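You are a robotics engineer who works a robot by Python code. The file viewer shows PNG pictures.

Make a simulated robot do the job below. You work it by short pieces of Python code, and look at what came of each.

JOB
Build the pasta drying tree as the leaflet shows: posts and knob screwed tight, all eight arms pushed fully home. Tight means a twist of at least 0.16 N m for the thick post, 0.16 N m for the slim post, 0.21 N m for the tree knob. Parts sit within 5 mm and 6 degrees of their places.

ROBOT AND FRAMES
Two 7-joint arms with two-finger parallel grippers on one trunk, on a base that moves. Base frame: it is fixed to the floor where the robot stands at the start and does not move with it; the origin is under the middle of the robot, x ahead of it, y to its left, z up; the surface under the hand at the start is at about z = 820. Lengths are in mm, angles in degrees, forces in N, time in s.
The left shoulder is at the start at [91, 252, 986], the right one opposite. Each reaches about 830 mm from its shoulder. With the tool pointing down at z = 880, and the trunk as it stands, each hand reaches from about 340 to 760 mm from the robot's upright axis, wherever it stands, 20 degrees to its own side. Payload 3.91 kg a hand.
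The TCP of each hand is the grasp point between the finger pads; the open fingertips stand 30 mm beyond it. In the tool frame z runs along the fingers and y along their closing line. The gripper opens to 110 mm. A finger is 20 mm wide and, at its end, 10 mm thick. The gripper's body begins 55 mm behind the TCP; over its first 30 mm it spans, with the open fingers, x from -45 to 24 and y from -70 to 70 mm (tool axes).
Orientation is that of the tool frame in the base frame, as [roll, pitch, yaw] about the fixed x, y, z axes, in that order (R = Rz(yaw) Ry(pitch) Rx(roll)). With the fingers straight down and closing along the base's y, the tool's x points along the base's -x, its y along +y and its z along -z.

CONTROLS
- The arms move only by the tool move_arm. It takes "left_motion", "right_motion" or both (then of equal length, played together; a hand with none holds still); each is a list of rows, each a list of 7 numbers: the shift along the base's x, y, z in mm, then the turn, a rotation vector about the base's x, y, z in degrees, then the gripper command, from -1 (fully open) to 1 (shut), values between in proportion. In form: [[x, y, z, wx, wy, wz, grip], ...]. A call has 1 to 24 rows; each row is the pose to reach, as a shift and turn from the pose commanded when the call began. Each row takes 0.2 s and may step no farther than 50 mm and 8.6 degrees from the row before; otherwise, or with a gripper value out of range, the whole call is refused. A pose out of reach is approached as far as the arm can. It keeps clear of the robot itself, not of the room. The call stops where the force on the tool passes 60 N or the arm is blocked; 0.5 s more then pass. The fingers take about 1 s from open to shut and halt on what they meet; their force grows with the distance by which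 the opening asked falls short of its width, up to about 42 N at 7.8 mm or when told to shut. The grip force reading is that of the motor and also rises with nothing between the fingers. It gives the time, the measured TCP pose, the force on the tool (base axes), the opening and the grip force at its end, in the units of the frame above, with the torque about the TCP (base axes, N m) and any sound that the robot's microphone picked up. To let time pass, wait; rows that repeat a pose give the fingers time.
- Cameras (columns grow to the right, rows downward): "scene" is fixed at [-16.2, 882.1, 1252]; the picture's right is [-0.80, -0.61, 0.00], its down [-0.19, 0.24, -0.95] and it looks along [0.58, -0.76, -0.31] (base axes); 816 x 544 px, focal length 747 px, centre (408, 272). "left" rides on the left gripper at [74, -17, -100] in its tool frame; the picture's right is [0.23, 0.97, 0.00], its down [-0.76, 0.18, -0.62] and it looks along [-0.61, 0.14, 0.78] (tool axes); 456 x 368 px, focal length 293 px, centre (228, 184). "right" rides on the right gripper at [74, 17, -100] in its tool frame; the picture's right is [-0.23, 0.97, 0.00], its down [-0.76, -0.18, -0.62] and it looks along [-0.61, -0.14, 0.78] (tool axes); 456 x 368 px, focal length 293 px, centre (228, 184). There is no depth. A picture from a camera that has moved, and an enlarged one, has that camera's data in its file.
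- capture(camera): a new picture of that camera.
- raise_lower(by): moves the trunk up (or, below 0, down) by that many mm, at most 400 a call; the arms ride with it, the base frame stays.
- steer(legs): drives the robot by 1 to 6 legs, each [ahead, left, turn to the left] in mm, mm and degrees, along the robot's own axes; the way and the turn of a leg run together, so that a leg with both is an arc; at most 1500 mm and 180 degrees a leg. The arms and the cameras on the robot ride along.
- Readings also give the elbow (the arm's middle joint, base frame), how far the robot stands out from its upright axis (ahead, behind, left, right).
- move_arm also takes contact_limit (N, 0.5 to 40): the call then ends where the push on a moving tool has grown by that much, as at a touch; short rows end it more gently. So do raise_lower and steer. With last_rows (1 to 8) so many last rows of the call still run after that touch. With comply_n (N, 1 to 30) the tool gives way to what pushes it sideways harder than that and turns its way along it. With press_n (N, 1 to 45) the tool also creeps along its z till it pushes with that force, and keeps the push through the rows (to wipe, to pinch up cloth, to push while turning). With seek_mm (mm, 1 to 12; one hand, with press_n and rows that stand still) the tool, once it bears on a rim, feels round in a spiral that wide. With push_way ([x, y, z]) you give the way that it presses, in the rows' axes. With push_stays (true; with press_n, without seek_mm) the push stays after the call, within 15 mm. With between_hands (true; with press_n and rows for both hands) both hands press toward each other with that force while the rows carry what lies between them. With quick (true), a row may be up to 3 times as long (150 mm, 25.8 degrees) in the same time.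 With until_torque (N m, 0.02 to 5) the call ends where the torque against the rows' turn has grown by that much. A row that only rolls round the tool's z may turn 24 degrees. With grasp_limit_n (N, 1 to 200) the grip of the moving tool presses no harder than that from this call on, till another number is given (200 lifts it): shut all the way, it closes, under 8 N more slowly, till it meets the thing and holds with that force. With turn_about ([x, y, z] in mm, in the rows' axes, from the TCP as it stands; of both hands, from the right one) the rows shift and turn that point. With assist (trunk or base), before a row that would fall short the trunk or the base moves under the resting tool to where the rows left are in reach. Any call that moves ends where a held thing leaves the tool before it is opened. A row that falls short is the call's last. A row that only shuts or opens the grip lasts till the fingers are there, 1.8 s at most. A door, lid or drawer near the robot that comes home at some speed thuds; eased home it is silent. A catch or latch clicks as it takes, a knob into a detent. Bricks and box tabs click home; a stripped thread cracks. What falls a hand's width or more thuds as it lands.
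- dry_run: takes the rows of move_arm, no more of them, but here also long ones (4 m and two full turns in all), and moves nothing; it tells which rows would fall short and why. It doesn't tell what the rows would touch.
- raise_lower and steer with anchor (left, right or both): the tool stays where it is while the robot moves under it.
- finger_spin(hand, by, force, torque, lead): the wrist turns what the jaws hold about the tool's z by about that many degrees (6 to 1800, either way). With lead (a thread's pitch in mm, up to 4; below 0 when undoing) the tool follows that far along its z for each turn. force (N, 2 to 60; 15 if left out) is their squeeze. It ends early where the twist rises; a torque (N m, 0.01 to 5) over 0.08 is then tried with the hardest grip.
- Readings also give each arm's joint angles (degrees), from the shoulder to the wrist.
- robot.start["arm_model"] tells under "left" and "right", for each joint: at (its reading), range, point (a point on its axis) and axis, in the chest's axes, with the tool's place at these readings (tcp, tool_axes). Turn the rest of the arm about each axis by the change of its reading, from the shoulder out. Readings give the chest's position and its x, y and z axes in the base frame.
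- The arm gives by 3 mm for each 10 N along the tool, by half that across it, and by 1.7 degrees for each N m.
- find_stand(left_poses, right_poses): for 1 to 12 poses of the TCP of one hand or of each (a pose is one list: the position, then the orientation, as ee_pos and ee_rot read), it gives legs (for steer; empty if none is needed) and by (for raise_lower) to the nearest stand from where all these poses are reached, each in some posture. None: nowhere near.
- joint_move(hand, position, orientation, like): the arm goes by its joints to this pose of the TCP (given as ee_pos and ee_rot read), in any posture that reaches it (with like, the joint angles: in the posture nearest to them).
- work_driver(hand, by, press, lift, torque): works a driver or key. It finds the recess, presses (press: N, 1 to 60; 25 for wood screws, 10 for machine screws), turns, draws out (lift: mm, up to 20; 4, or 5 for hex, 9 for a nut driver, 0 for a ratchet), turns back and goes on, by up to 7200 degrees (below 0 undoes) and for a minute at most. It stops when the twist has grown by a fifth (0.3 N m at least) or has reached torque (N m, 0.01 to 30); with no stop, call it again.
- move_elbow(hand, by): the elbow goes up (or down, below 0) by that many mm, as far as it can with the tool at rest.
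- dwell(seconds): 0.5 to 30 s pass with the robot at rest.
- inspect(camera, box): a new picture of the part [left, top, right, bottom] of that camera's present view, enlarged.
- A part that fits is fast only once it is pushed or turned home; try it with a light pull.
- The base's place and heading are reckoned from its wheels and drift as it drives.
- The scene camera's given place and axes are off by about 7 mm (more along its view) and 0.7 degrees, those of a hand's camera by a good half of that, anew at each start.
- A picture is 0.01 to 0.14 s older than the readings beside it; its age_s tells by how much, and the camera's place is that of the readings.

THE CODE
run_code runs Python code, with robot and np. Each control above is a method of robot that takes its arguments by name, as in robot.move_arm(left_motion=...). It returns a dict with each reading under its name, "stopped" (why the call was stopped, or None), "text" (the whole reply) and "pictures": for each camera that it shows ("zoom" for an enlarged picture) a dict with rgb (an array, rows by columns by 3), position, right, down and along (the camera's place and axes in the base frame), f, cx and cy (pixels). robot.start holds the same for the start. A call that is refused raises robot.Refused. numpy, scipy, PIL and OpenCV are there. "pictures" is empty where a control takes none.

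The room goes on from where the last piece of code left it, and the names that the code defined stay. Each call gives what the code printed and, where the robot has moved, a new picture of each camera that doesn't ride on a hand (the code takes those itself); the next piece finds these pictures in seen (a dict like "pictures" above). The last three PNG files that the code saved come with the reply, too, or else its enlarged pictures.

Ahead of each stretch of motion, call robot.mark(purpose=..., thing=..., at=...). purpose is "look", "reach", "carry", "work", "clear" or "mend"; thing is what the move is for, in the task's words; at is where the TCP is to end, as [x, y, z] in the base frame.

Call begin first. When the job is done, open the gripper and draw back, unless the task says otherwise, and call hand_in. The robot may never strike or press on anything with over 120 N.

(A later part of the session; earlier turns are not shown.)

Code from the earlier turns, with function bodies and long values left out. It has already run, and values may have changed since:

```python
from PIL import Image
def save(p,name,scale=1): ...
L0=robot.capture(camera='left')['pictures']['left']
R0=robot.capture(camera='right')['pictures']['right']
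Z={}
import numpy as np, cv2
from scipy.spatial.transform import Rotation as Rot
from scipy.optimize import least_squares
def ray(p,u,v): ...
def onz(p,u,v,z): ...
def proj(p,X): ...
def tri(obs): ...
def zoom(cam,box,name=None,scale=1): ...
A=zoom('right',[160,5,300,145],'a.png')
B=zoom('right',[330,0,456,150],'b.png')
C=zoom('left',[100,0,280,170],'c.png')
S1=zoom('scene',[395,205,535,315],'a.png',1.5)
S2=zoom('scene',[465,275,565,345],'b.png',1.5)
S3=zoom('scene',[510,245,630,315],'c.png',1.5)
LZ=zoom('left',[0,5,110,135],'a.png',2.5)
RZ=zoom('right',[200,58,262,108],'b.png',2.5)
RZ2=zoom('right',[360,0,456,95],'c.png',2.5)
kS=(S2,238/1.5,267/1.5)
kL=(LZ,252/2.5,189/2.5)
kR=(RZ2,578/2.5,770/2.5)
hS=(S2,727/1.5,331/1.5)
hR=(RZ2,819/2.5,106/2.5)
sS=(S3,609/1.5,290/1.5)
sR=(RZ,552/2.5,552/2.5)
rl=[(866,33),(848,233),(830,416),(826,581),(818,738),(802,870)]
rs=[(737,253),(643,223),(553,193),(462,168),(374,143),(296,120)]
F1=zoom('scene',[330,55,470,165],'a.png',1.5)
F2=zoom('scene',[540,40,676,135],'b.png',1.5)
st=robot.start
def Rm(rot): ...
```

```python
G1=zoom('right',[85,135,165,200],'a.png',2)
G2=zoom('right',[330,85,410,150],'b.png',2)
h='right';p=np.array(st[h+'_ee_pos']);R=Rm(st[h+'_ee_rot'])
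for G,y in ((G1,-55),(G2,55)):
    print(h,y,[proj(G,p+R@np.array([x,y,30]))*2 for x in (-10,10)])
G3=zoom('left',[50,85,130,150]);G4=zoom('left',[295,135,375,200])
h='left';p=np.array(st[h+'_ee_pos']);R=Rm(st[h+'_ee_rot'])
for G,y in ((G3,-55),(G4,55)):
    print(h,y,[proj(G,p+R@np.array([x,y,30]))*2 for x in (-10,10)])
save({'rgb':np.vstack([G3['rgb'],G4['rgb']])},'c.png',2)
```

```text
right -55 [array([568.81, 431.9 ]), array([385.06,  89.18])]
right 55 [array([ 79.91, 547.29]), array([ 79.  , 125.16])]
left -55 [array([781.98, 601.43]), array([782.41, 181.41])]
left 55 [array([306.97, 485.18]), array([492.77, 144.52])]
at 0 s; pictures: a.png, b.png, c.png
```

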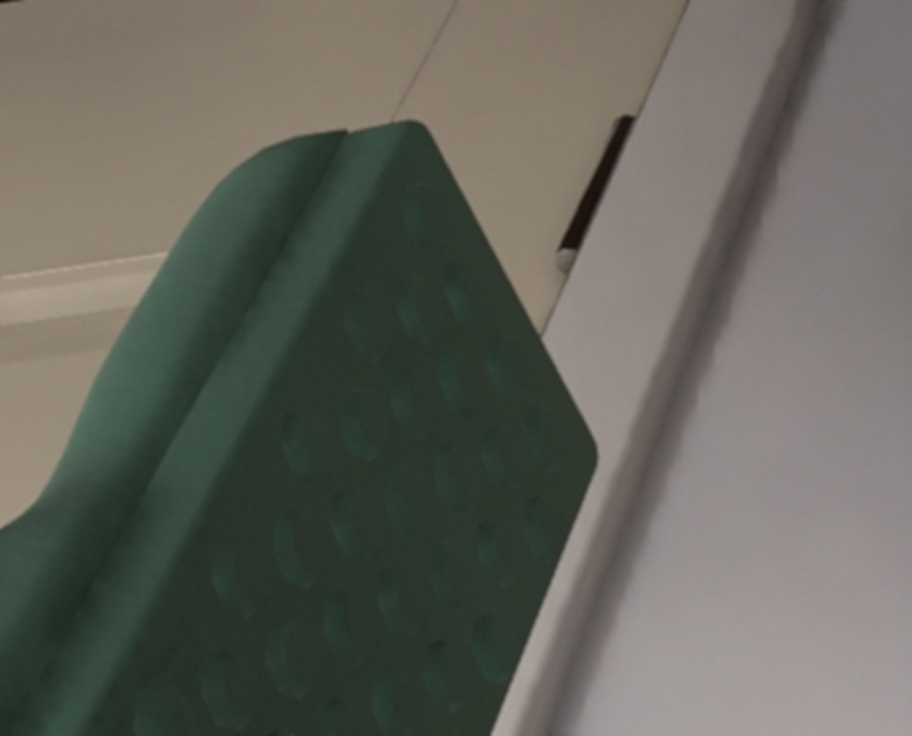

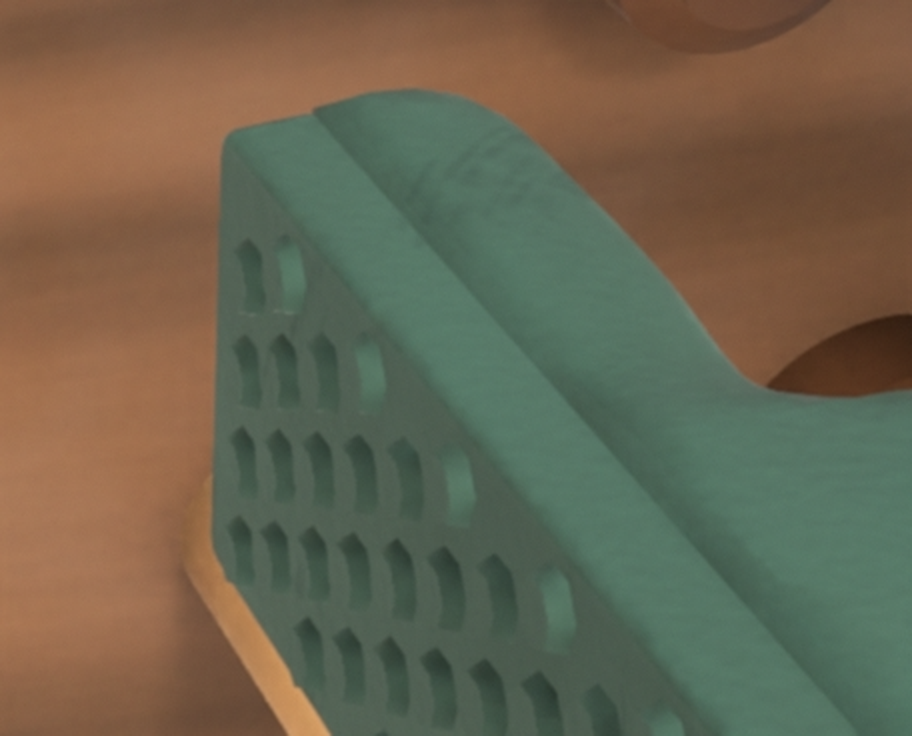

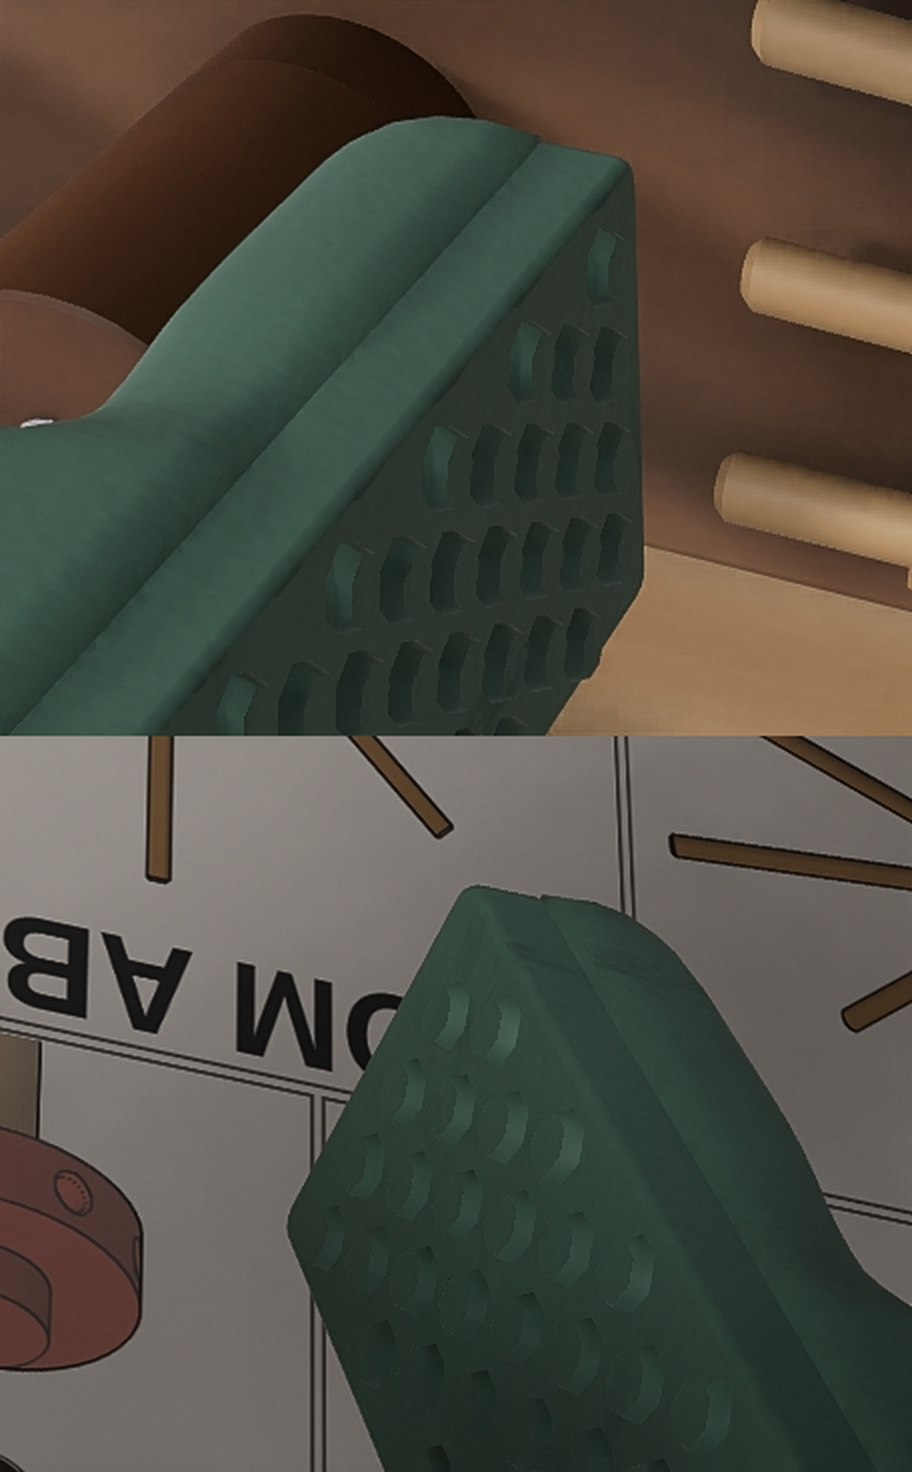

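```python
# ---------- bundle adjustment ----------
def tag(p,cam,s,epoch):
    p['cam']=cam;p['epoch']=epoch
    p['T']={h:(np.array(s[h+'_ee_pos'],float),Rm(s[h+'_ee_rot']),s[h+'_grip_width']) for h in ('left','right')}
    return p
for p in (S1,S2,S3,F1,F2,Z[1],Z[2]): tag(p,'scene',st,0)
for p in (LZ,G3,G4,L0,C): tag(p,'left',st,0)
for p in (RZ,RZ2,G1,G2,R0,A,B): tag(p,'right',st,0)
SC0=tag(st['pictures']['scene'],'scene',st,0)
OBS=[]
def ob(p,name,u,v,sc=1,sig=1.5): OBS.append((p,name,u/sc,v/sc,sig/sc))
ob(S2,'knob0',238,267,1.5);ob(LZ,'knob0',252,189,2.5);ob(RZ2,'knob0',578,770,2.5,2)
ob(S2,'hub0',727,331,1.5);ob(RZ2,'hub0',819,106,2.5)
ob(S3,'stud',609,290,1.5);ob(RZ,'stud',552,552,2.5,2)
for i,(a,b) in enumerate(zip(rl,rs)):
    ob(LZ,f'rodA{i+2}',*a,2.5,4);ob(Z[2],f'rodA{i+2}',*b,1.3,4)
# fingers: (hand,xsign,ysign)
ob(F1,('left',1,1),662,722,1.5,3);ob(F2,('right',1,1),618,710,1.5,3);ob(F2,('right',-1,-1),757,655,1.5,3)
ob(G1,('right',-1,-1),602,455,2,5);ob(G1,('right',1,-1),422,116,2,5)
ob(G2,('right',-1,1),211,552,2,5);ob(G2,('right',1,1),223,131,2,5)
ob(G3,('left',-1,-1),645,588,2,5);ob(G3,('left',1,-1),632,158,2,5)
ob(G4,('left',-1,1),284,1226-736,2,5);ob(G4,('left',1,1),467,882-736,2,5)
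CAL={'scene':np.zeros(6),'left':np.zeros(6),'right':np.zeros(6),'fing':np.zeros(3),'ep0':np.zeros(3)}
def corr(p,CAL_=None):
    c=(CAL_ or CAL)[p['cam']]
    M=np.array([p['right'],p['down'],p['along']],float).T
    pos=np.array(p['position'],float)+M@c[:3]
    M=M@Rot.from_rotvec(np.radians(c[3:])).as_matrix()
    if p['cam']!='scene' and p['epoch']==0:
        e=(CAL_ or CAL)['ep0'];Re=Rot.from_euler('z',e[2],degrees=True).as_matrix()
        pos=Re@pos+np.array([e[0],e[1],0]);M=Re@M
    q=dict(p);q.update(position=pos,right=M[:,0],down=M[:,1],along=M[:,2]);return q
def fpt(p,name,CAL_):
    h,sx,sy=name;P,R,w=p['T'][h];g=CAL_['fing']
    X=P+R@np.array([sx*(10+g[0]),sy*(w/2+g[1]),30+g[2]])
    if p['epoch']==0:
        e=CAL_['ep0'];X=Rot.from_euler('z',e[2],degrees=True).apply(X)+np.array([e[0],e[1],0])
    return X
PTS={}
EP_SIG=[1e-3,1e-3,1e-3]
def bundle(extra=None,verbose=True):
    names=sorted({o[1] for o in OBS if isinstance(o[1],str)})
    for n in names:
        if n not in PTS:
            oo=[(corr(o[0]),o[2],o[3]) for o in OBS if o[1]==n]
            PTS[n]=tri(oo)[0] if len(oo)>1 else onz(*oo[0],850)
    keys=list(CAL)
    x0=np.concatenate([CAL[k] for k in keys]+[PTS[n] for n in names])
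    def unpack(x):
        c={};i=0
        for k in keys: c[k]=x[i:i+len(CAL[k])];i+=len(CAL[k])
        return c,{n:x[i+3*j:i+3*j+3] for j,n in enumerate(names)}
    def res(x):
        c,P=unpack(x);r=[];cache={}
        for p,n,u,v,s in OBS:
            if id(p) not in cache: cache[id(p)]=corr(p,c)
            X=P[n] if isinstance(n,str) else fpt(p,n,c)
            r+=list((proj(cache[id(p)],X)-[u,v])/s)
        r+=list(c['scene']/[5,5,8,.5,.5,.5])+list(c['left']/[3,3,4,.3,.3,.3])+list(c['right']/[3,3,4,.3,.3,.3])+list(c['fing']/[.5,1,1])+list(c['ep0']/EP_SIG)
        if extra: r+=list(extra(c,P))
        return np.array(r)
    s=least_squares(res,x0,loss='soft_l1',f_scale=2)
    c,P=unpack(s.x);CAL.update(c);PTS.update(P)
    sd=np.sqrt(np.diag(np.linalg.pinv(s.jac.T@s.jac)));cs,Ps=unpack(sd)
    if verbose:
        for k in keys: print(k,c[k],'+-',cs[k])
        for n in names: print(n,P[n],'+-',Ps[n])
        rr=res(s.x)[:2*len(OBS)].reshape(-1,2)
        print('rms',np.sqrt((rr**2).mean()),[(o[0]['cam'],o[1],e.round(1)) for o,e in zip(OBS,rr) if np.abs(e).max()>2.5])
bundle()
sc=corr(SC0)
for n,(u,v) in dict(front1=(245,543),front2=(632,326),backright=(435,238),trayFL=(447,398),trayFR=(587,320),leafR=(372,382),leafL=(65,541)).items(): print(n,onz(sc,u,v,820))
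print('table right edge',onz(corr(R0),121,0,820),onz(corr(R0),205,247,820))
```

```text
scene [-0.41 -4.06 -4.    0.5  -0.45  0.23] +- [2.18 2.67 3.78 0.16 0.14 0.17]
left [2.61 0.65 4.31 0.33 0.27 0.1 ] +- [0.66 0.77 1.44 0.22 0.23 0.1 ]
right [-3.8  -2.01  3.32 -0.35  0.06  0.15] +- [0.71 0.77 1.47 0.21 0.24 0.1 ]
fing [-0.22  0.85 -0.26] +- [0.12 0.5  0.95]
ep0 [-0. -0. -0.] +- [0. 0. 0.]
hub0 [501.51 -75.78 868.07] +- [1.02 1.2  1.37]
knob0 [584.21 -87.96 856.13] +- [1.1  1.23 1.54]
rodA2 [538.03  11.89 842.13] +- [1.33 1.22 2.06]
rodA3 [571.13   9.18 842.48] +- [1.41 1.3  2.13]
rodA4 [604.65   6.16 843.01] +- [1.52 1.39 2.21]
rodA5 [637.71   5.44 843.04] +- [1.65 1.48 2.29]
rodA6 [672.46   3.66 842.8 ] +- [1.84 1.59 2.39]
rodA7 [705.58  -0.13 841.86] +- [2.03 1.7  2.5 ]
stud [ 542.39 -313.85  857.62] +- [1.08 1.17 1.53]
rms 0.3352488259441128 []
front1 [453.   522.21 820.  ]
front2 [ 378.24 -202.57  820.  ]
backright [ 946.61 -459.77  820.  ]
trayFL [470.24 176.63 820.  ]
trayFR [ 446.31 -184.55  820.  ]
leafR [576.43 198.66 820.  ]
leafL [586.51 620.1  820.  ]
table right edge [ 413.88 -425.95  820.  ] [ 907.95 -457.19  820.  ]
at 0 s; pictures: none, as the robot has not moved
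```

```python
def circ(c,r,n=720):
    t=np.linspace(0,2*np.pi,n);return np.stack([c[0]+r*np.cos(t),c[1]+r*np.sin(t),np.full(n,c[2])],1)
def zat(p,u,v,xy):
    o,d=ray(p,u,v);t=((np.array(xy[:2])-o[:2])@d[:2])/(d[:2]@d[:2]);return o+t*d
def wid(p,px,X): return px/p['f']*((np.array(X)-p['position'])@p['along'])
s1,s2,s3=corr(S1),corr(S2),corr(S3)
k=PTS['knob0'];hb=PTS['hub0'];sd=PTS['stud']
def front(p,c,r):
    d=p['position'][:2]-np.array(c[:2]);return np.array(c[:2])+r*d/np.linalg.norm(d)
dk=wid(s2,231/1.5,k);print('knob d',dk,'bottom',zat(s2,235/1.5,497/1.5,front(s2,k,dk/2)),'shoulder',zat(s2,237/1.5,340/1.5,front(s2,k,dk/2)))
dh=wid(s2,692/1.5,hb)*.988;db=wid(s2,308/1.5,hb)*.988;print('hub d',dh,db,[zat(s2,740/1.5,v/1.5,front(s2,hb,dh/2))[2] for v in (745,658,570)], 'hole',wid(s2,96/1.5,hb),wid(s2,69/1.5,hb))
dB=wid(s3,966/1.5,sd)*.975;print('base d',dB,zat(s3,605/1.5,363/1.5,sd),zat(s3,640/1.5,648/1.5,front(s3,sd,dB/2)),'stud d',wid(s3,46/1.5,sd))
zt=828
for n,(u,vb,vt,vs,ut,w) in dict(thick=(311,770,406,345,311,172),slim=(532,679,289,67,537,131)).items():
    X=onz(s1,u/1.5,vb/1.5,zt);print(n,X,zat(s1,ut/1.5,vt/1.5,X),zat(s1,ut/1.5,vs/1.5,X),wid(s1,w/1.5,X+[0,0,90]))
z2=corr(Z[2])
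ra=[(940,311),(837,282)]+rs; rb=[(564,504),(457,466),(352,429),(258,392),(166,357)]
for i,a in enumerate(ra):
    X=onz(z2,a[0]/1.3,a[1]/1.3,843);Y=onz(z2,rb[i][0]/1.3,rb[i][1]/1.3,843) if i<5 else X
    print(i,X,Y,np.linalg.norm(X-Y),np.degrees(np.arctan2(*(Y-X)[1::-1])),wid(z2,40/1.3,Y))
def down(yaw): # tool pointing down; yaw = direction of tool -x (where the hand camera looks)
    return Rot.from_euler('z',yaw,degrees=True).as_matrix()@np.diag([-1.,1,-1])
def eul(R): return list(Rot.from_matrix(R).as_euler('xyz',degrees=True))
T=sd[:2]
poses=[[T[0]+120*np.cos(np.radians(a)),T[1]+120*np.sin(np.radians(a)),1060]+eul(down(a+180)) for a in range(0,360,45)]
poses+=[[710,60,865]+eul(down(-90)),[470,70,865]+eul(down(-90)),[T[0],T[1],1120]+eul(down(0))]
print(robot.find_stand(left_poses=[list(map(float,p)) for p in poses]))
```

```text
knob d 31.949921911633876 bottom [575.6  -74.51 828.2 ] shoulder [575.83 -74.37 851.13]
hub d 89.76557437265997 39.95346373812034 [np.float64(828.0754634103943), np.float64(839.9909432976142), np.float64(851.9678803250403)] hole 12.604279006715498 9.059325536076763
base d 166.84437430268363 [ 542.25 -313.91  844.  ] [ 499.12 -241.92  820.32] stud d 8.148687389630458
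thick [675.02 -51.98 828.  ] [675.05 -51.96 912.84] [675.05 -51.96 926.72] 37.615801016444
slim [ 670.17 -132.35  828.  ] [ 670.19 -132.34  922.52] [ 670.73 -131.98  974.5 ] 30.014076744716373
0 [469.6   15.61 843.  ] [481.43 173.52 843.  ] 158.35896782420318 85.71688537572514 9.602847705757895
1 [502.4   14.68 843.  ] [514.77 171.78 843.  ] 157.58898511714176 85.49613760643047 9.812886438144657
2 [535.77  13.22 843.  ] [548.83 170.14 843.  ] 157.45985875152834 85.24233664729572 10.02644958630615
3 [569.52  10.05 843.  ] [582.16 166.73 843.  ] 157.1914119884979 85.3883173574223 10.249085616164729
4 [603.71   6.05 843.  ] [615.71 163.84 843.  ] 158.25373678835888 85.6508049440028 10.469108632701486
5 [637.07   5.41 843.  ] [637.07   5.41 843.  ] 0.0 0.0 11.800633339463722
6 [670.9    4.21 843.  ] [670.9    4.21 843.  ] 0.0 0.0 12.009383906399453
7 [702.36   2.53 843.  ] [702.36   2.53 843.  ] 0.0 0.0 12.207901255939973
{'stopped': None, 'text': 'legs: [[75.0, -300.0, 0.0], [0.0, 0.0, -30.0]]\nby: 100.0', 'legs': [[75.0, -300.0, 0.0], [0.0, 0.0, -30.0]], 'by': 100.0, 'pictures': {}}
at 0 s; pictures: scene
```

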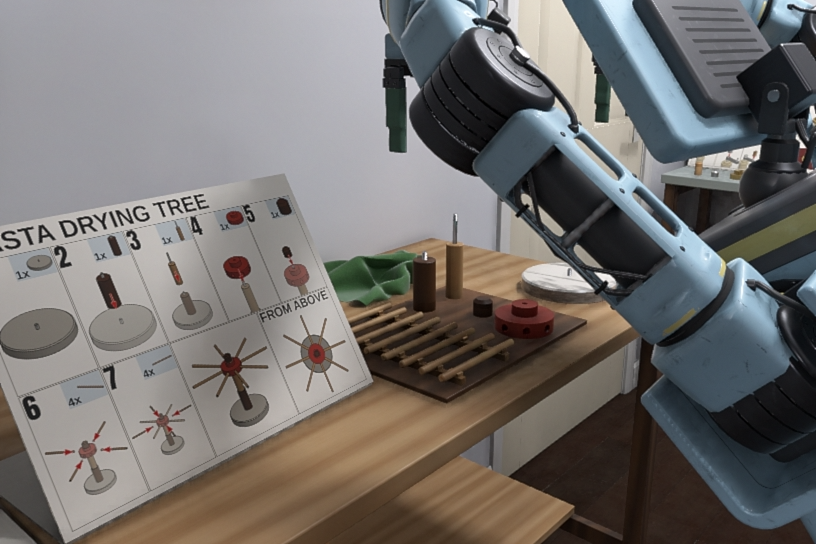

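```python
ST=robot.start
def pose(h,s=None):
    s=s or ST;return np.array(s[h+'_ee_pos'],float),Rm(s[h+'_ee_rot'])
def tilted(yaw,tilt,lean=0):
    # fingers lean toward the yaw direction by tilt; lean rolls about that direction
    return Rot.from_euler('z',yaw,degrees=True).as_matrix()@Rot.from_euler('x',lean,degrees=True).as_matrix()@Rot.from_euler('y',-tilt,degrees=True).as_matrix()@np.diag([-1.,1,-1])
def row(h,P,R,g=-1):
    p0,R0_=pose(h);return [float(x) for x in list(np.array(P)-p0)+list(np.degrees(Rot.from_matrix(R@R0_.T).as_rotvec()))+[g]]
def dry(h,lst):
    try: print(robot.dry_run(**{h+'_motion':[row(h,*a) for a in lst]})['text'])
    except robot.Refused as e: print('refused',e)
print(tilted(0,30)[:,2])
dry('right',[([675,-52,980],down(20)),([675,-52,890],down(20))])
dry('right',[([670,-132,1020],down(20)),([670,-132,928],down(20))])
dry('left',[([712,95,900],tilted(-94.5,30)),([712,95,860],tilted(-94.5,30))])
dry('left',[([712,95,900],tilted(-94.5,0)),([712,95,860],tilted(-94.5,0))])
for a in (90,100,110,128):
    u=np.array([np.cos(np.radians(a)),np.sin(np.radians(a)),0])
    dry('left',[(np.array([542,-314,1055])+r*u,tilted(a-180,30)) for r in (160,110)])
AM=robot.start['arm_model']
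def fk(h,q,full=False):
    m=AM[h];R=np.eye(3);t=np.zeros(3);pts=[];axs=[]
    for i in range(7):
        a=np.array(m['axis'][i],float);a/=np.linalg.norm(a);p=np.array(m['point'][i],float)
        pts.append(R@p+t);axs.append(R@a)
        Ri=Rot.from_rotvec(a*np.radians(q[i]-m['at'][i])).as_matrix()
        t=t+R@(p-Ri@p);R=R@Ri
    P=R@np.array(m['tcp'])+t;Rt=R@np.array(m['tool_axes']).T
    return (P,Rt,np.array(pts),np.array(axs)) if full else (P,Rt)
for e in (2,10,20,30,40,60):
    q=list(AM['left']['at']);q[3]=e;pts=fk('left',q,True)[2];print(e,np.linalg.norm(pts[5]-pts[1]))
Cp=np.array(ST['chest position']);CR=np.array(ST['chest axes']).T
for h in ('left','right'):
    P,Rt,pts,_=fk(h,AM[h]['at'],True);print(Cp+CR@P,CR@Rt,pts@CR.T+Cp)
```

```text
[ 0.5   0.   -0.87]
right hand would fall short: row 1, 2 (row 1: joint 2, 6 at its end (1 is at the shoulder); short by 251.0 mm and 13.0 degrees; another posture of the arm reaches the last pose; with assist the robot looks for a place from which the rows are in reach)
right hand would fall short: row 1, 2 (row 1: joint 2, 6 at its end (1 is at the shoulder); short by 184.0 mm and 12.0 degrees; another posture of the arm reaches the last pose; with assist the robot looks for a place from which the rows are in reach)
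left hand would fall short: row 1, 2 (row 1: joint 7 at its end (1 is at the shoulder); short by 169.0 mm and 51.0 degrees; another posture of the arm reaches the last pose; with assist the robot looks for a place from which the rows are in reach)
left hand would fall short: row 1, 2 (row 1: joint 6, 7 at its end (1 is at the shoulder); short by 183.0 mm and 54.0 degrees; another posture of the arm reaches the last pose; with assist the robot looks for a place from which the rows are in reach)
left hand would fall short: row 1, 2 (row 1: joint 7 at its end (1 is at the shoulder); short by 87.0 mm and 26.0 degrees; the last pose is in reach with the trunk moved by 150.0 mm; with assist the robot looks for a place from which the rows are in reach)
left hand would fall short: row 1, 2 (row 1: joint 7 at its end (1 is at the shoulder); short by 37.0 mm and 10.0 degrees; the last pose is in reach with the trunk moved by 100.0 mm; with assist the robot looks for a place from which the rows are in reach)
left hand would fall short: row 2 (row 2: the arm would meet the robot's body; short by 8.0 mm and 0.0 degrees; the last pose is in reach with the trunk moved by 100.0 mm; with assist the robot looks for a place from which the rows are in reach)
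left hand would fall short: row 2 (row 2: the arm would meet the robot's body; short by 20.0 mm and 0.0 degrees; the last pose is in reach with the trunk moved by 150.0 mm; with assist the robot looks for a place from which the rows are in reach)
2 640.9432322620687
10 642.7958817294079
20 640.7151240159023
30 633.7658831036011
40 622.0013058696127
60 584.4223585671341
[ 528.4   137.   1158.64] [[-1.  0.  0.]
 [ 0.  1. -0.]
 [-0. -0. -1.]] [[  91.48  180.    985.5 ]
 [  91.48  250.    985.5 ]
 [ 161.53  281.7  1049.23]
 [ 333.72  327.4  1202.21]
 [ 405.78  281.3  1259.23]
 [ 527.98  137.4  1348.69]
 [ 528.13  137.3  1293.59]]
[ 468.85 -299.   1158.19] [[-1.  0.  0.]
 [ 0.  1. -0.]
 [-0. -0. -1.]] [[  91.48 -184.    985.5 ]
 [  91.48 -254.    985.5 ]
 [ 120.66 -313.   1060.57]
 [ 212.13 -432.7  1240.81]
 [ 297.77 -403.7  1289.78]
 [ 468.78 -299.   1348.21]
 [ 468.85 -299.   1293.17]]
at 0 s; pictures: scene
```

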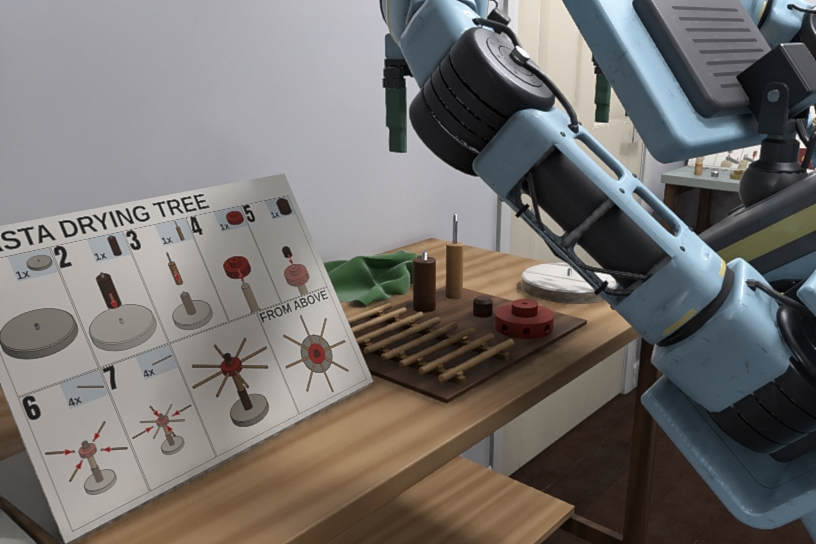

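```python
U=tag(zoom('scene',[440,300,816,544],'a.png',1.4),'scene',ST,0)
U2=tag(zoom('scene',[516,0,816,300],'b.png',1.4),'scene',ST,0)
import time
t0=time.time()
def reach_x(z):
    lo,hi=700,1000;last=''
    for _ in range(6):
        m=(lo+hi)/2
        r=robot.find_stand(left_poses=[[m,250.,float(z)]+[float(x) for x in eul(tilted(0,89))]])
        if r.get('legs')==[]: lo=m;last=r['by']
        else: hi=m
    return lo,last
for z in (986,1150,1250): print(z,reach_x(z),time.time()-t0)
```

```text
986 (812.5, -100.0) 1.460615873336792
1150 (775.0, 100.0) 3.199794292449951
1250 (746.875, 100.0) 4.707911491394043
at 0 s; pictures: scene, a.png, b.png
```

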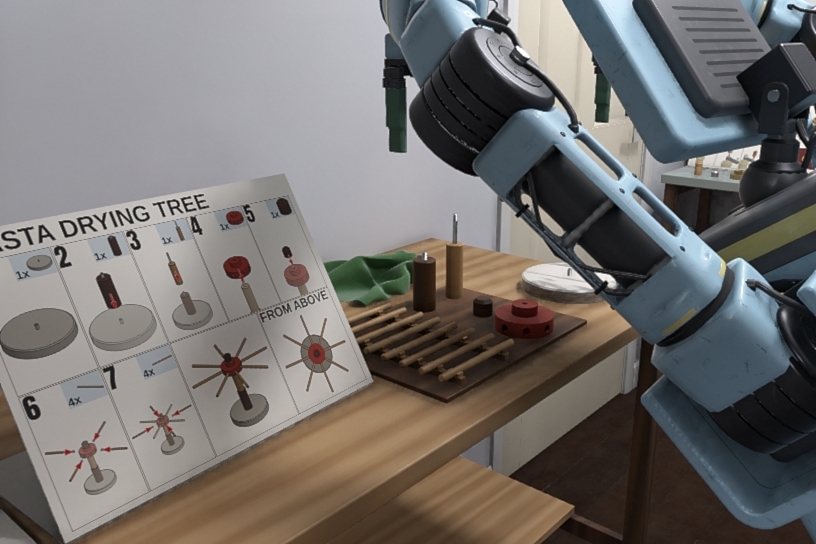

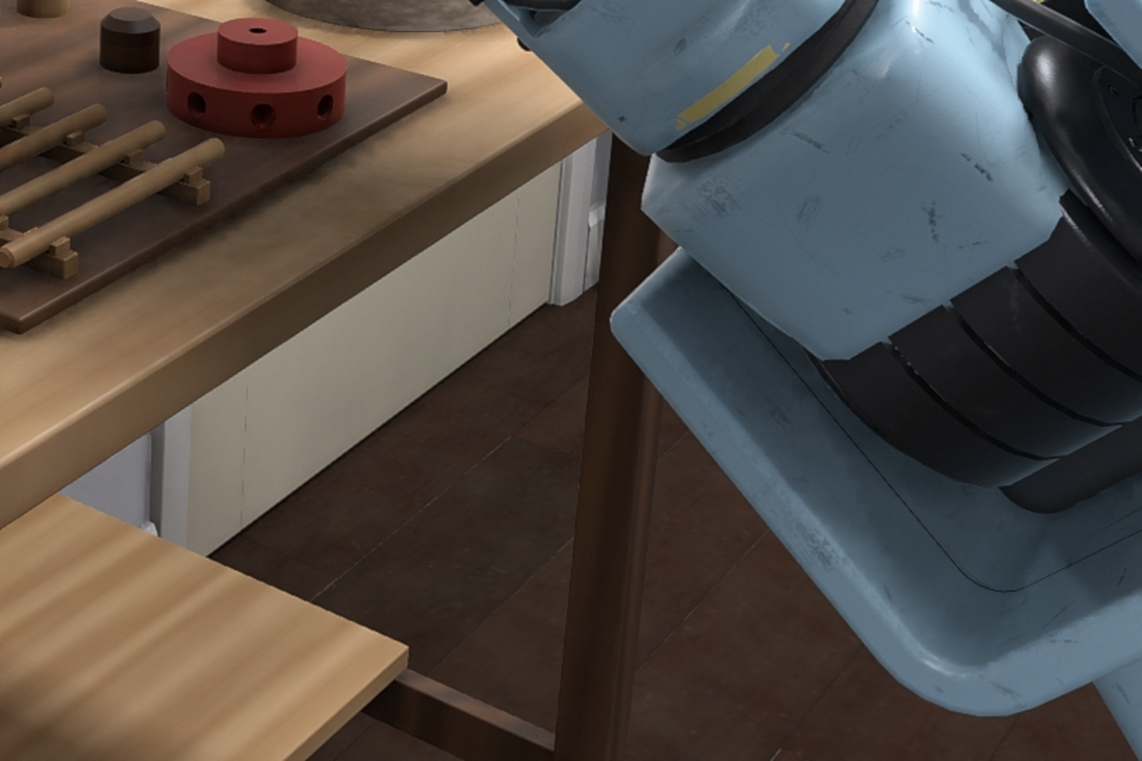

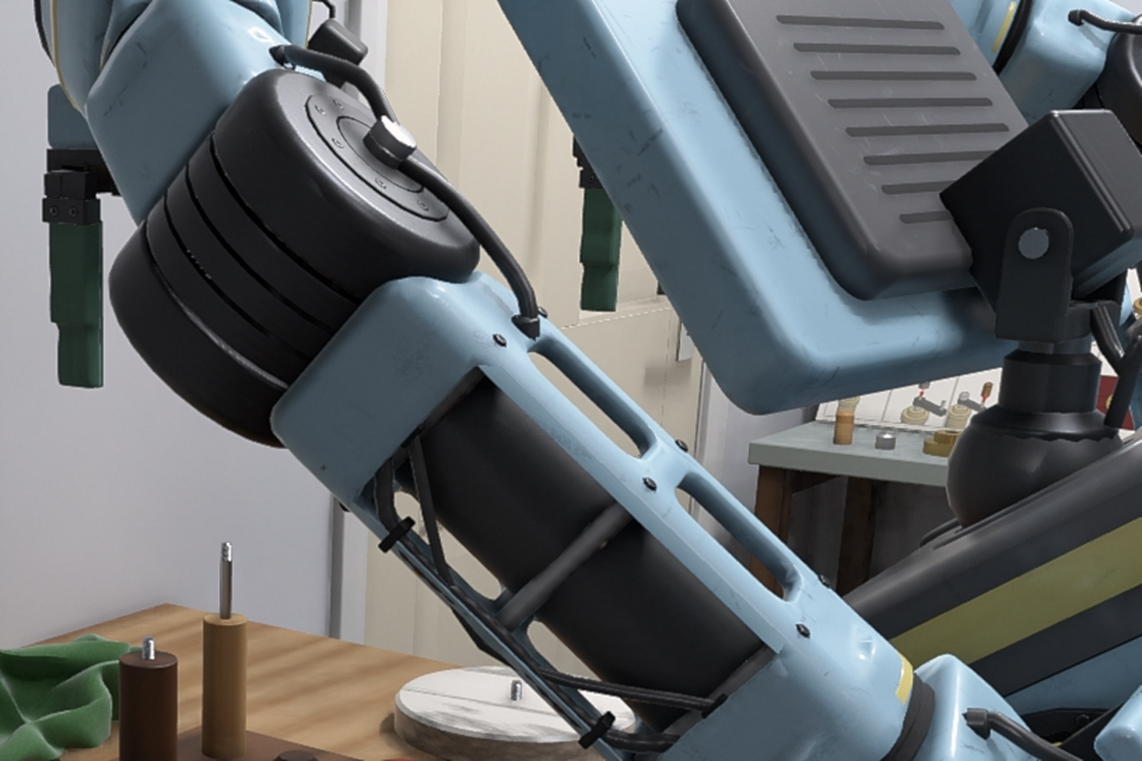

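```python
def upd(r,show=True):
    global ST
    if 'left_ee_pos' in r: ST=r
    if show: print(r['text'])
    return r
robot.mark(purpose='reach',thing='thick post',at=[675,-52,895])
r=upd(robot.raise_lower(by=130))
L1=tag(robot.capture(camera='left')['pictures']['left'],'left',ST,0);save(L1,'l.png',2)
R1=tag(robot.capture(camera='right')['pictures']['right'],'right',ST,0);save(R1,'r.png',2)
```

```text
t: 2.1
left_ee_pos: [529.0, 138.8, 1287.4]
left_ee_rot: [-179.8, 0.1, -180.0]
left_ft_force: [-0.7, -0.4, 0.0]
left_ft_torque: [-0.02, 0.01, 0.0]
left_grip_width: 110.0
left_grasp_force: 0.1
left_joint angles: [162.3, 14.5, -100.1, 53.6, -55.7, 115.0, -136.8]
left_elbow: [309.9, 305.7, 1333.0]
right_ee_pos: [467.9, -296.8, 1287.6]
right_ee_rot: [179.9, 0.3, 179.9]
right_ft_force: [0.9, 0.2, -0.3]
right_ft_torque: [0.0, 0.03, 0.01]
right_grip_width: 109.8
right_grasp_force: 0.1
right_joint angles: [5.1, 146.6, 47.7, 75.2, 138.0, -106.7, 28.5]
right_elbow: [207.5, -415.7, 1365.9]
trunk travel left (down, up): [-374.0, 140.0]
robot x, y, heading: [-0.6, -0.1, -0.1]
stands out: [581.0, 300.0, 381.0, 497.0]
chest position: [52.0, -1.3, 1118.7]
chest axes: [[0.874, 0.0, -0.4859], [0.0, 1.0, 0.0001], [0.4859, 0.0, 0.874]]
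at 2 s; pictures: scene, l.png, r.png
```

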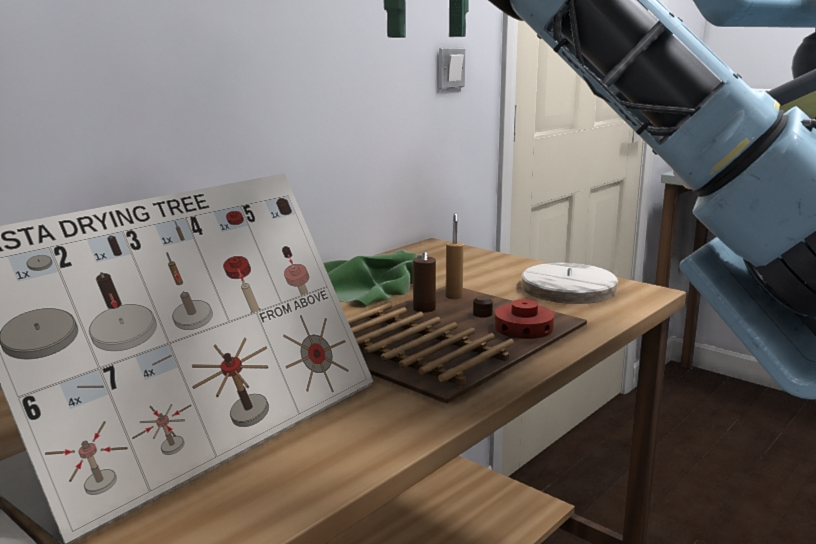

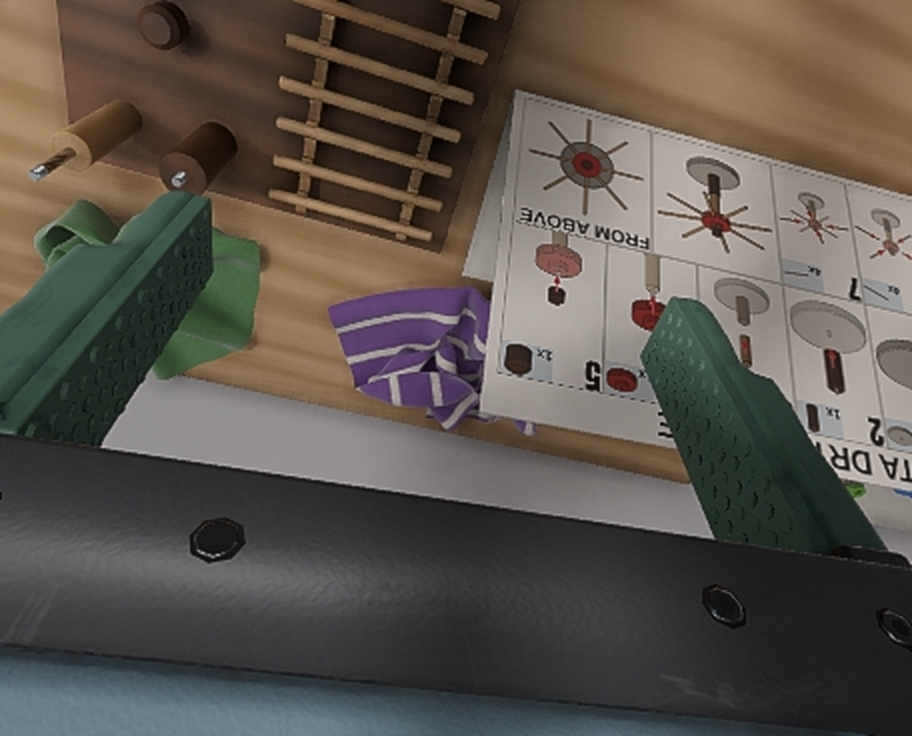

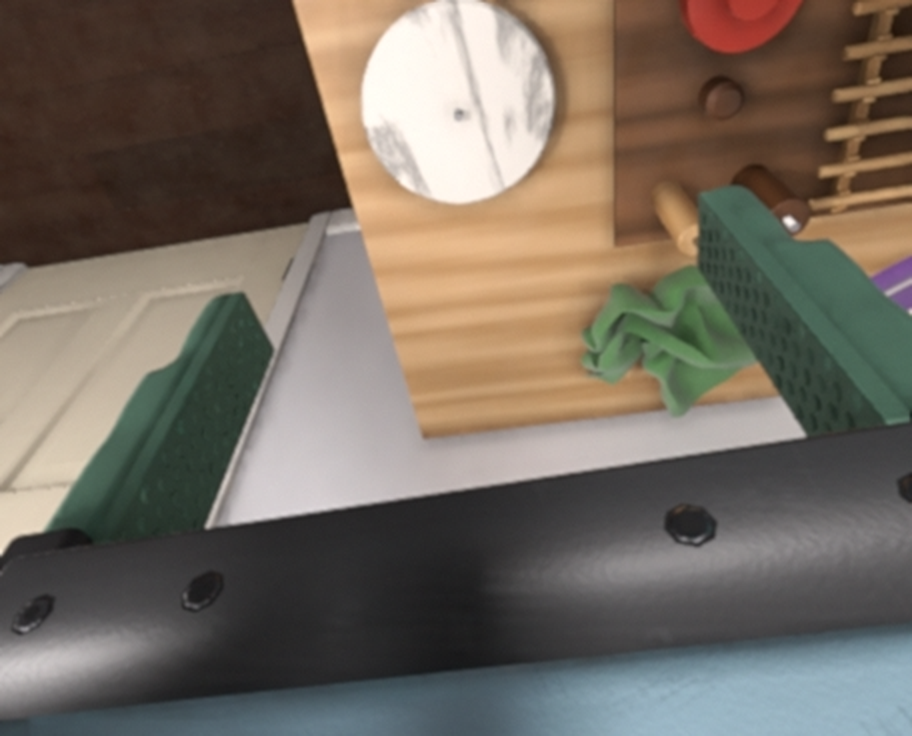

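```python
from scipy.ndimage import map_coordinates, gaussian_filter
from scipy.optimize import minimize
from PIL import ImageDraw
EPOCH=0
def cap(cam): return tag(robot.capture(camera=cam)['pictures'][cam],cam,ST,EPOCH)
def zoom_at(cam,X,rad,full=None):
    full=full or cap(cam);c=corr(full);u,v=proj(c,X)
    H,W=full['rgb'].shape[:2]
    if not(0<u<W and 0<v<H) or (np.array(X)-c['position'])@c['along']<0: return None
    hh=max(rad*full['f']/((np.array(X)-c['position'])@c['along'])*1.15,H/12);hh=min(hh,H/2);hw=hh*W/H
    u=np.clip(u,hw,W-hw);v=np.clip(v,hh,H-hh)
    return tag(zoom(cam,[u-hw,v-hh,u+hw,v+hh]),cam,ST,EPOCH)
def fit_curves(p,curves,search=30,sig=1.5,scale=True):
    c=corr(p);uv=[];nn=[]
    for cu in curves:
        a=proj(c,cu);t=np.gradient(a,axis=0);n=np.stack([t[:,1],-t[:,0]],1);n/=np.linalg.norm(n,axis=1)[:,None]+1e-9
        uv.append(a);nn.append(n)
    uv=np.vstack(uv);nn=np.vstack(nn);m=uv.mean(0)
    im=np.log(p['rgb'].astype(float)+15)
    def mk(s): return [(gaussian_filter(im[...,k],s,order=(0,1))*s,gaussian_filter(im[...,k],s,order=(1,0))*s) for k in range(3)]
    def score(G,d):
        q=(uv-m)*(1+(d[2]/100 if len(d)>2 else 0))+m+d[:2];co=[q[:,1]-.5,q[:,0]-.5]
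        e=sum((map_coordinates(gx,co,order=1)*nn[:,0]+map_coordinates(gy,co,order=1)*nn[:,1])**2 for gx,gy in G)
        return np.mean(e**.25)
    G=mk(3);stp=2 if search<=30 else 3
    best=max(((score(G,np.array([a,b])),a,b) for a in range(-search,search+1,stp) for b in range(-search,search+1,stp)))
    d=np.array(list(best[1:])+([0] if scale else []),float)
    for G in (G,mk(sig)):
        d=minimize(lambda d:-score(G,d),d,method='Nelder-Mead',options=dict(initial_simplex=np.vstack([d,d+np.eye(len(d))*.7]),xatol=.03)).x
    return d,(uv-m)*(1+(d[2]/100 if scale else 0))+m+d[:2]
def tile(p,pts=None,label='',crop=True,size=360,col=(0,255,255)):
    im=Image.fromarray(p['rgb'].astype(np.uint8));W,H=im.size
    if crop and pts is not None:
        c=(pts.max(0)+pts.min(0))/2;h=max((pts.max(0)-pts.min(0)).max()*.7,30)
    else: c=np.array([W/2,H/2]);h=max(W,H)/2
    x0,y0,s=int(c[0]-h),int(c[1]-h),int(2*h)
    im=im.crop((x0,y0,x0+s,y0+s)).resize((size,size),Image.BICUBIC);d=ImageDraw.Draw(im)
    if pts is not None:
        for q in (pts[::2]-[x0,y0])*size/s: d.point((q[0],q[1]),fill=col)
    d.text((3,3),label,fill=(255,255,0));return im
def montage(ts,name,n=4):
    if not ts: return
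    w,h=ts[0].size;n=min(n,len(ts));M=Image.new('RGB',(w*n,h*((len(ts)+n-1)//n)))
    for i,t in enumerate(ts): M.paste(t,(i%n*w,i//n*h))
    M.save(name)
SHAPE={'knob0':[(11,0),(16,-5)],'hub0':[(20,0),(4.5,0)],'thick0':[(18.7,0)],'slim0':[(14.7,0)],'stud':[(3.1,0)],'thickS0':[(3.1,0)],'slimS0':[(3.1,0)],'marble':[(80.5,0)]}
PTS.update(thick0=np.array([675,-52,913.]),slim0=np.array([670.2,-132.3,923.]),thickS0=np.array([675,-52,927.]),slimS0=np.array([670.2,-132.3,975.]),marble=PTS['stud']-[0,0,14])
def look(items,name='m.png',search=30):
    global PEND
    PEND=[];ts=[];fulls={}
    for cam,n in items:
        if cam not in fulls: fulls[cam]=cap(cam)
        X=PTS[n];p=zoom_at(cam,X,max(r for r,_ in SHAPE[n])*1.3+6,fulls[cam])
        if p is None: print('not seen',cam,n);continue
        d,q=fit_curves(p,[circ(X+[0,0,dz],r,90) for r,dz in SHAPE[n]],search if SHAPE[n][0][0]>5 else min(search,10))
        u=proj(corr(p),X)+d[:2];PEND.append((p,n,u[0],u[1],1.0))
        ts.append(tile(p,q,f'{len(PEND)-1} {cam} {n} {d.round(1)}'))
    montage(ts,name)
def accept(idx=None):
    for i,o in enumerate(PEND):
        if idx is None or i in idx: OBS.append(o)
look([('scene',n) for n in SHAPE]+[('left',n) for n in ('knob0','thick0','slim0','thickS0','slimS0')]+[('right',n) for n in ('knob0','thickS0','stud','marble')])
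F3=tag(zoom('scene',[360,0,496,90],'a.png',1.5),'scene',ST,0)
for n in [('left',1,1),('left',1,-1),('left',-1,-1)]: print(n,proj(corr(F3),fpt(F3,n,CAL))*1.5)
```

```text
('left', 1, 1) [408.75 337.08]
('left', 1, -1) [911.3  331.11]
('left', -1, -1) [793.43 331.68]
at 2 s; pictures: m.png, a.png
```

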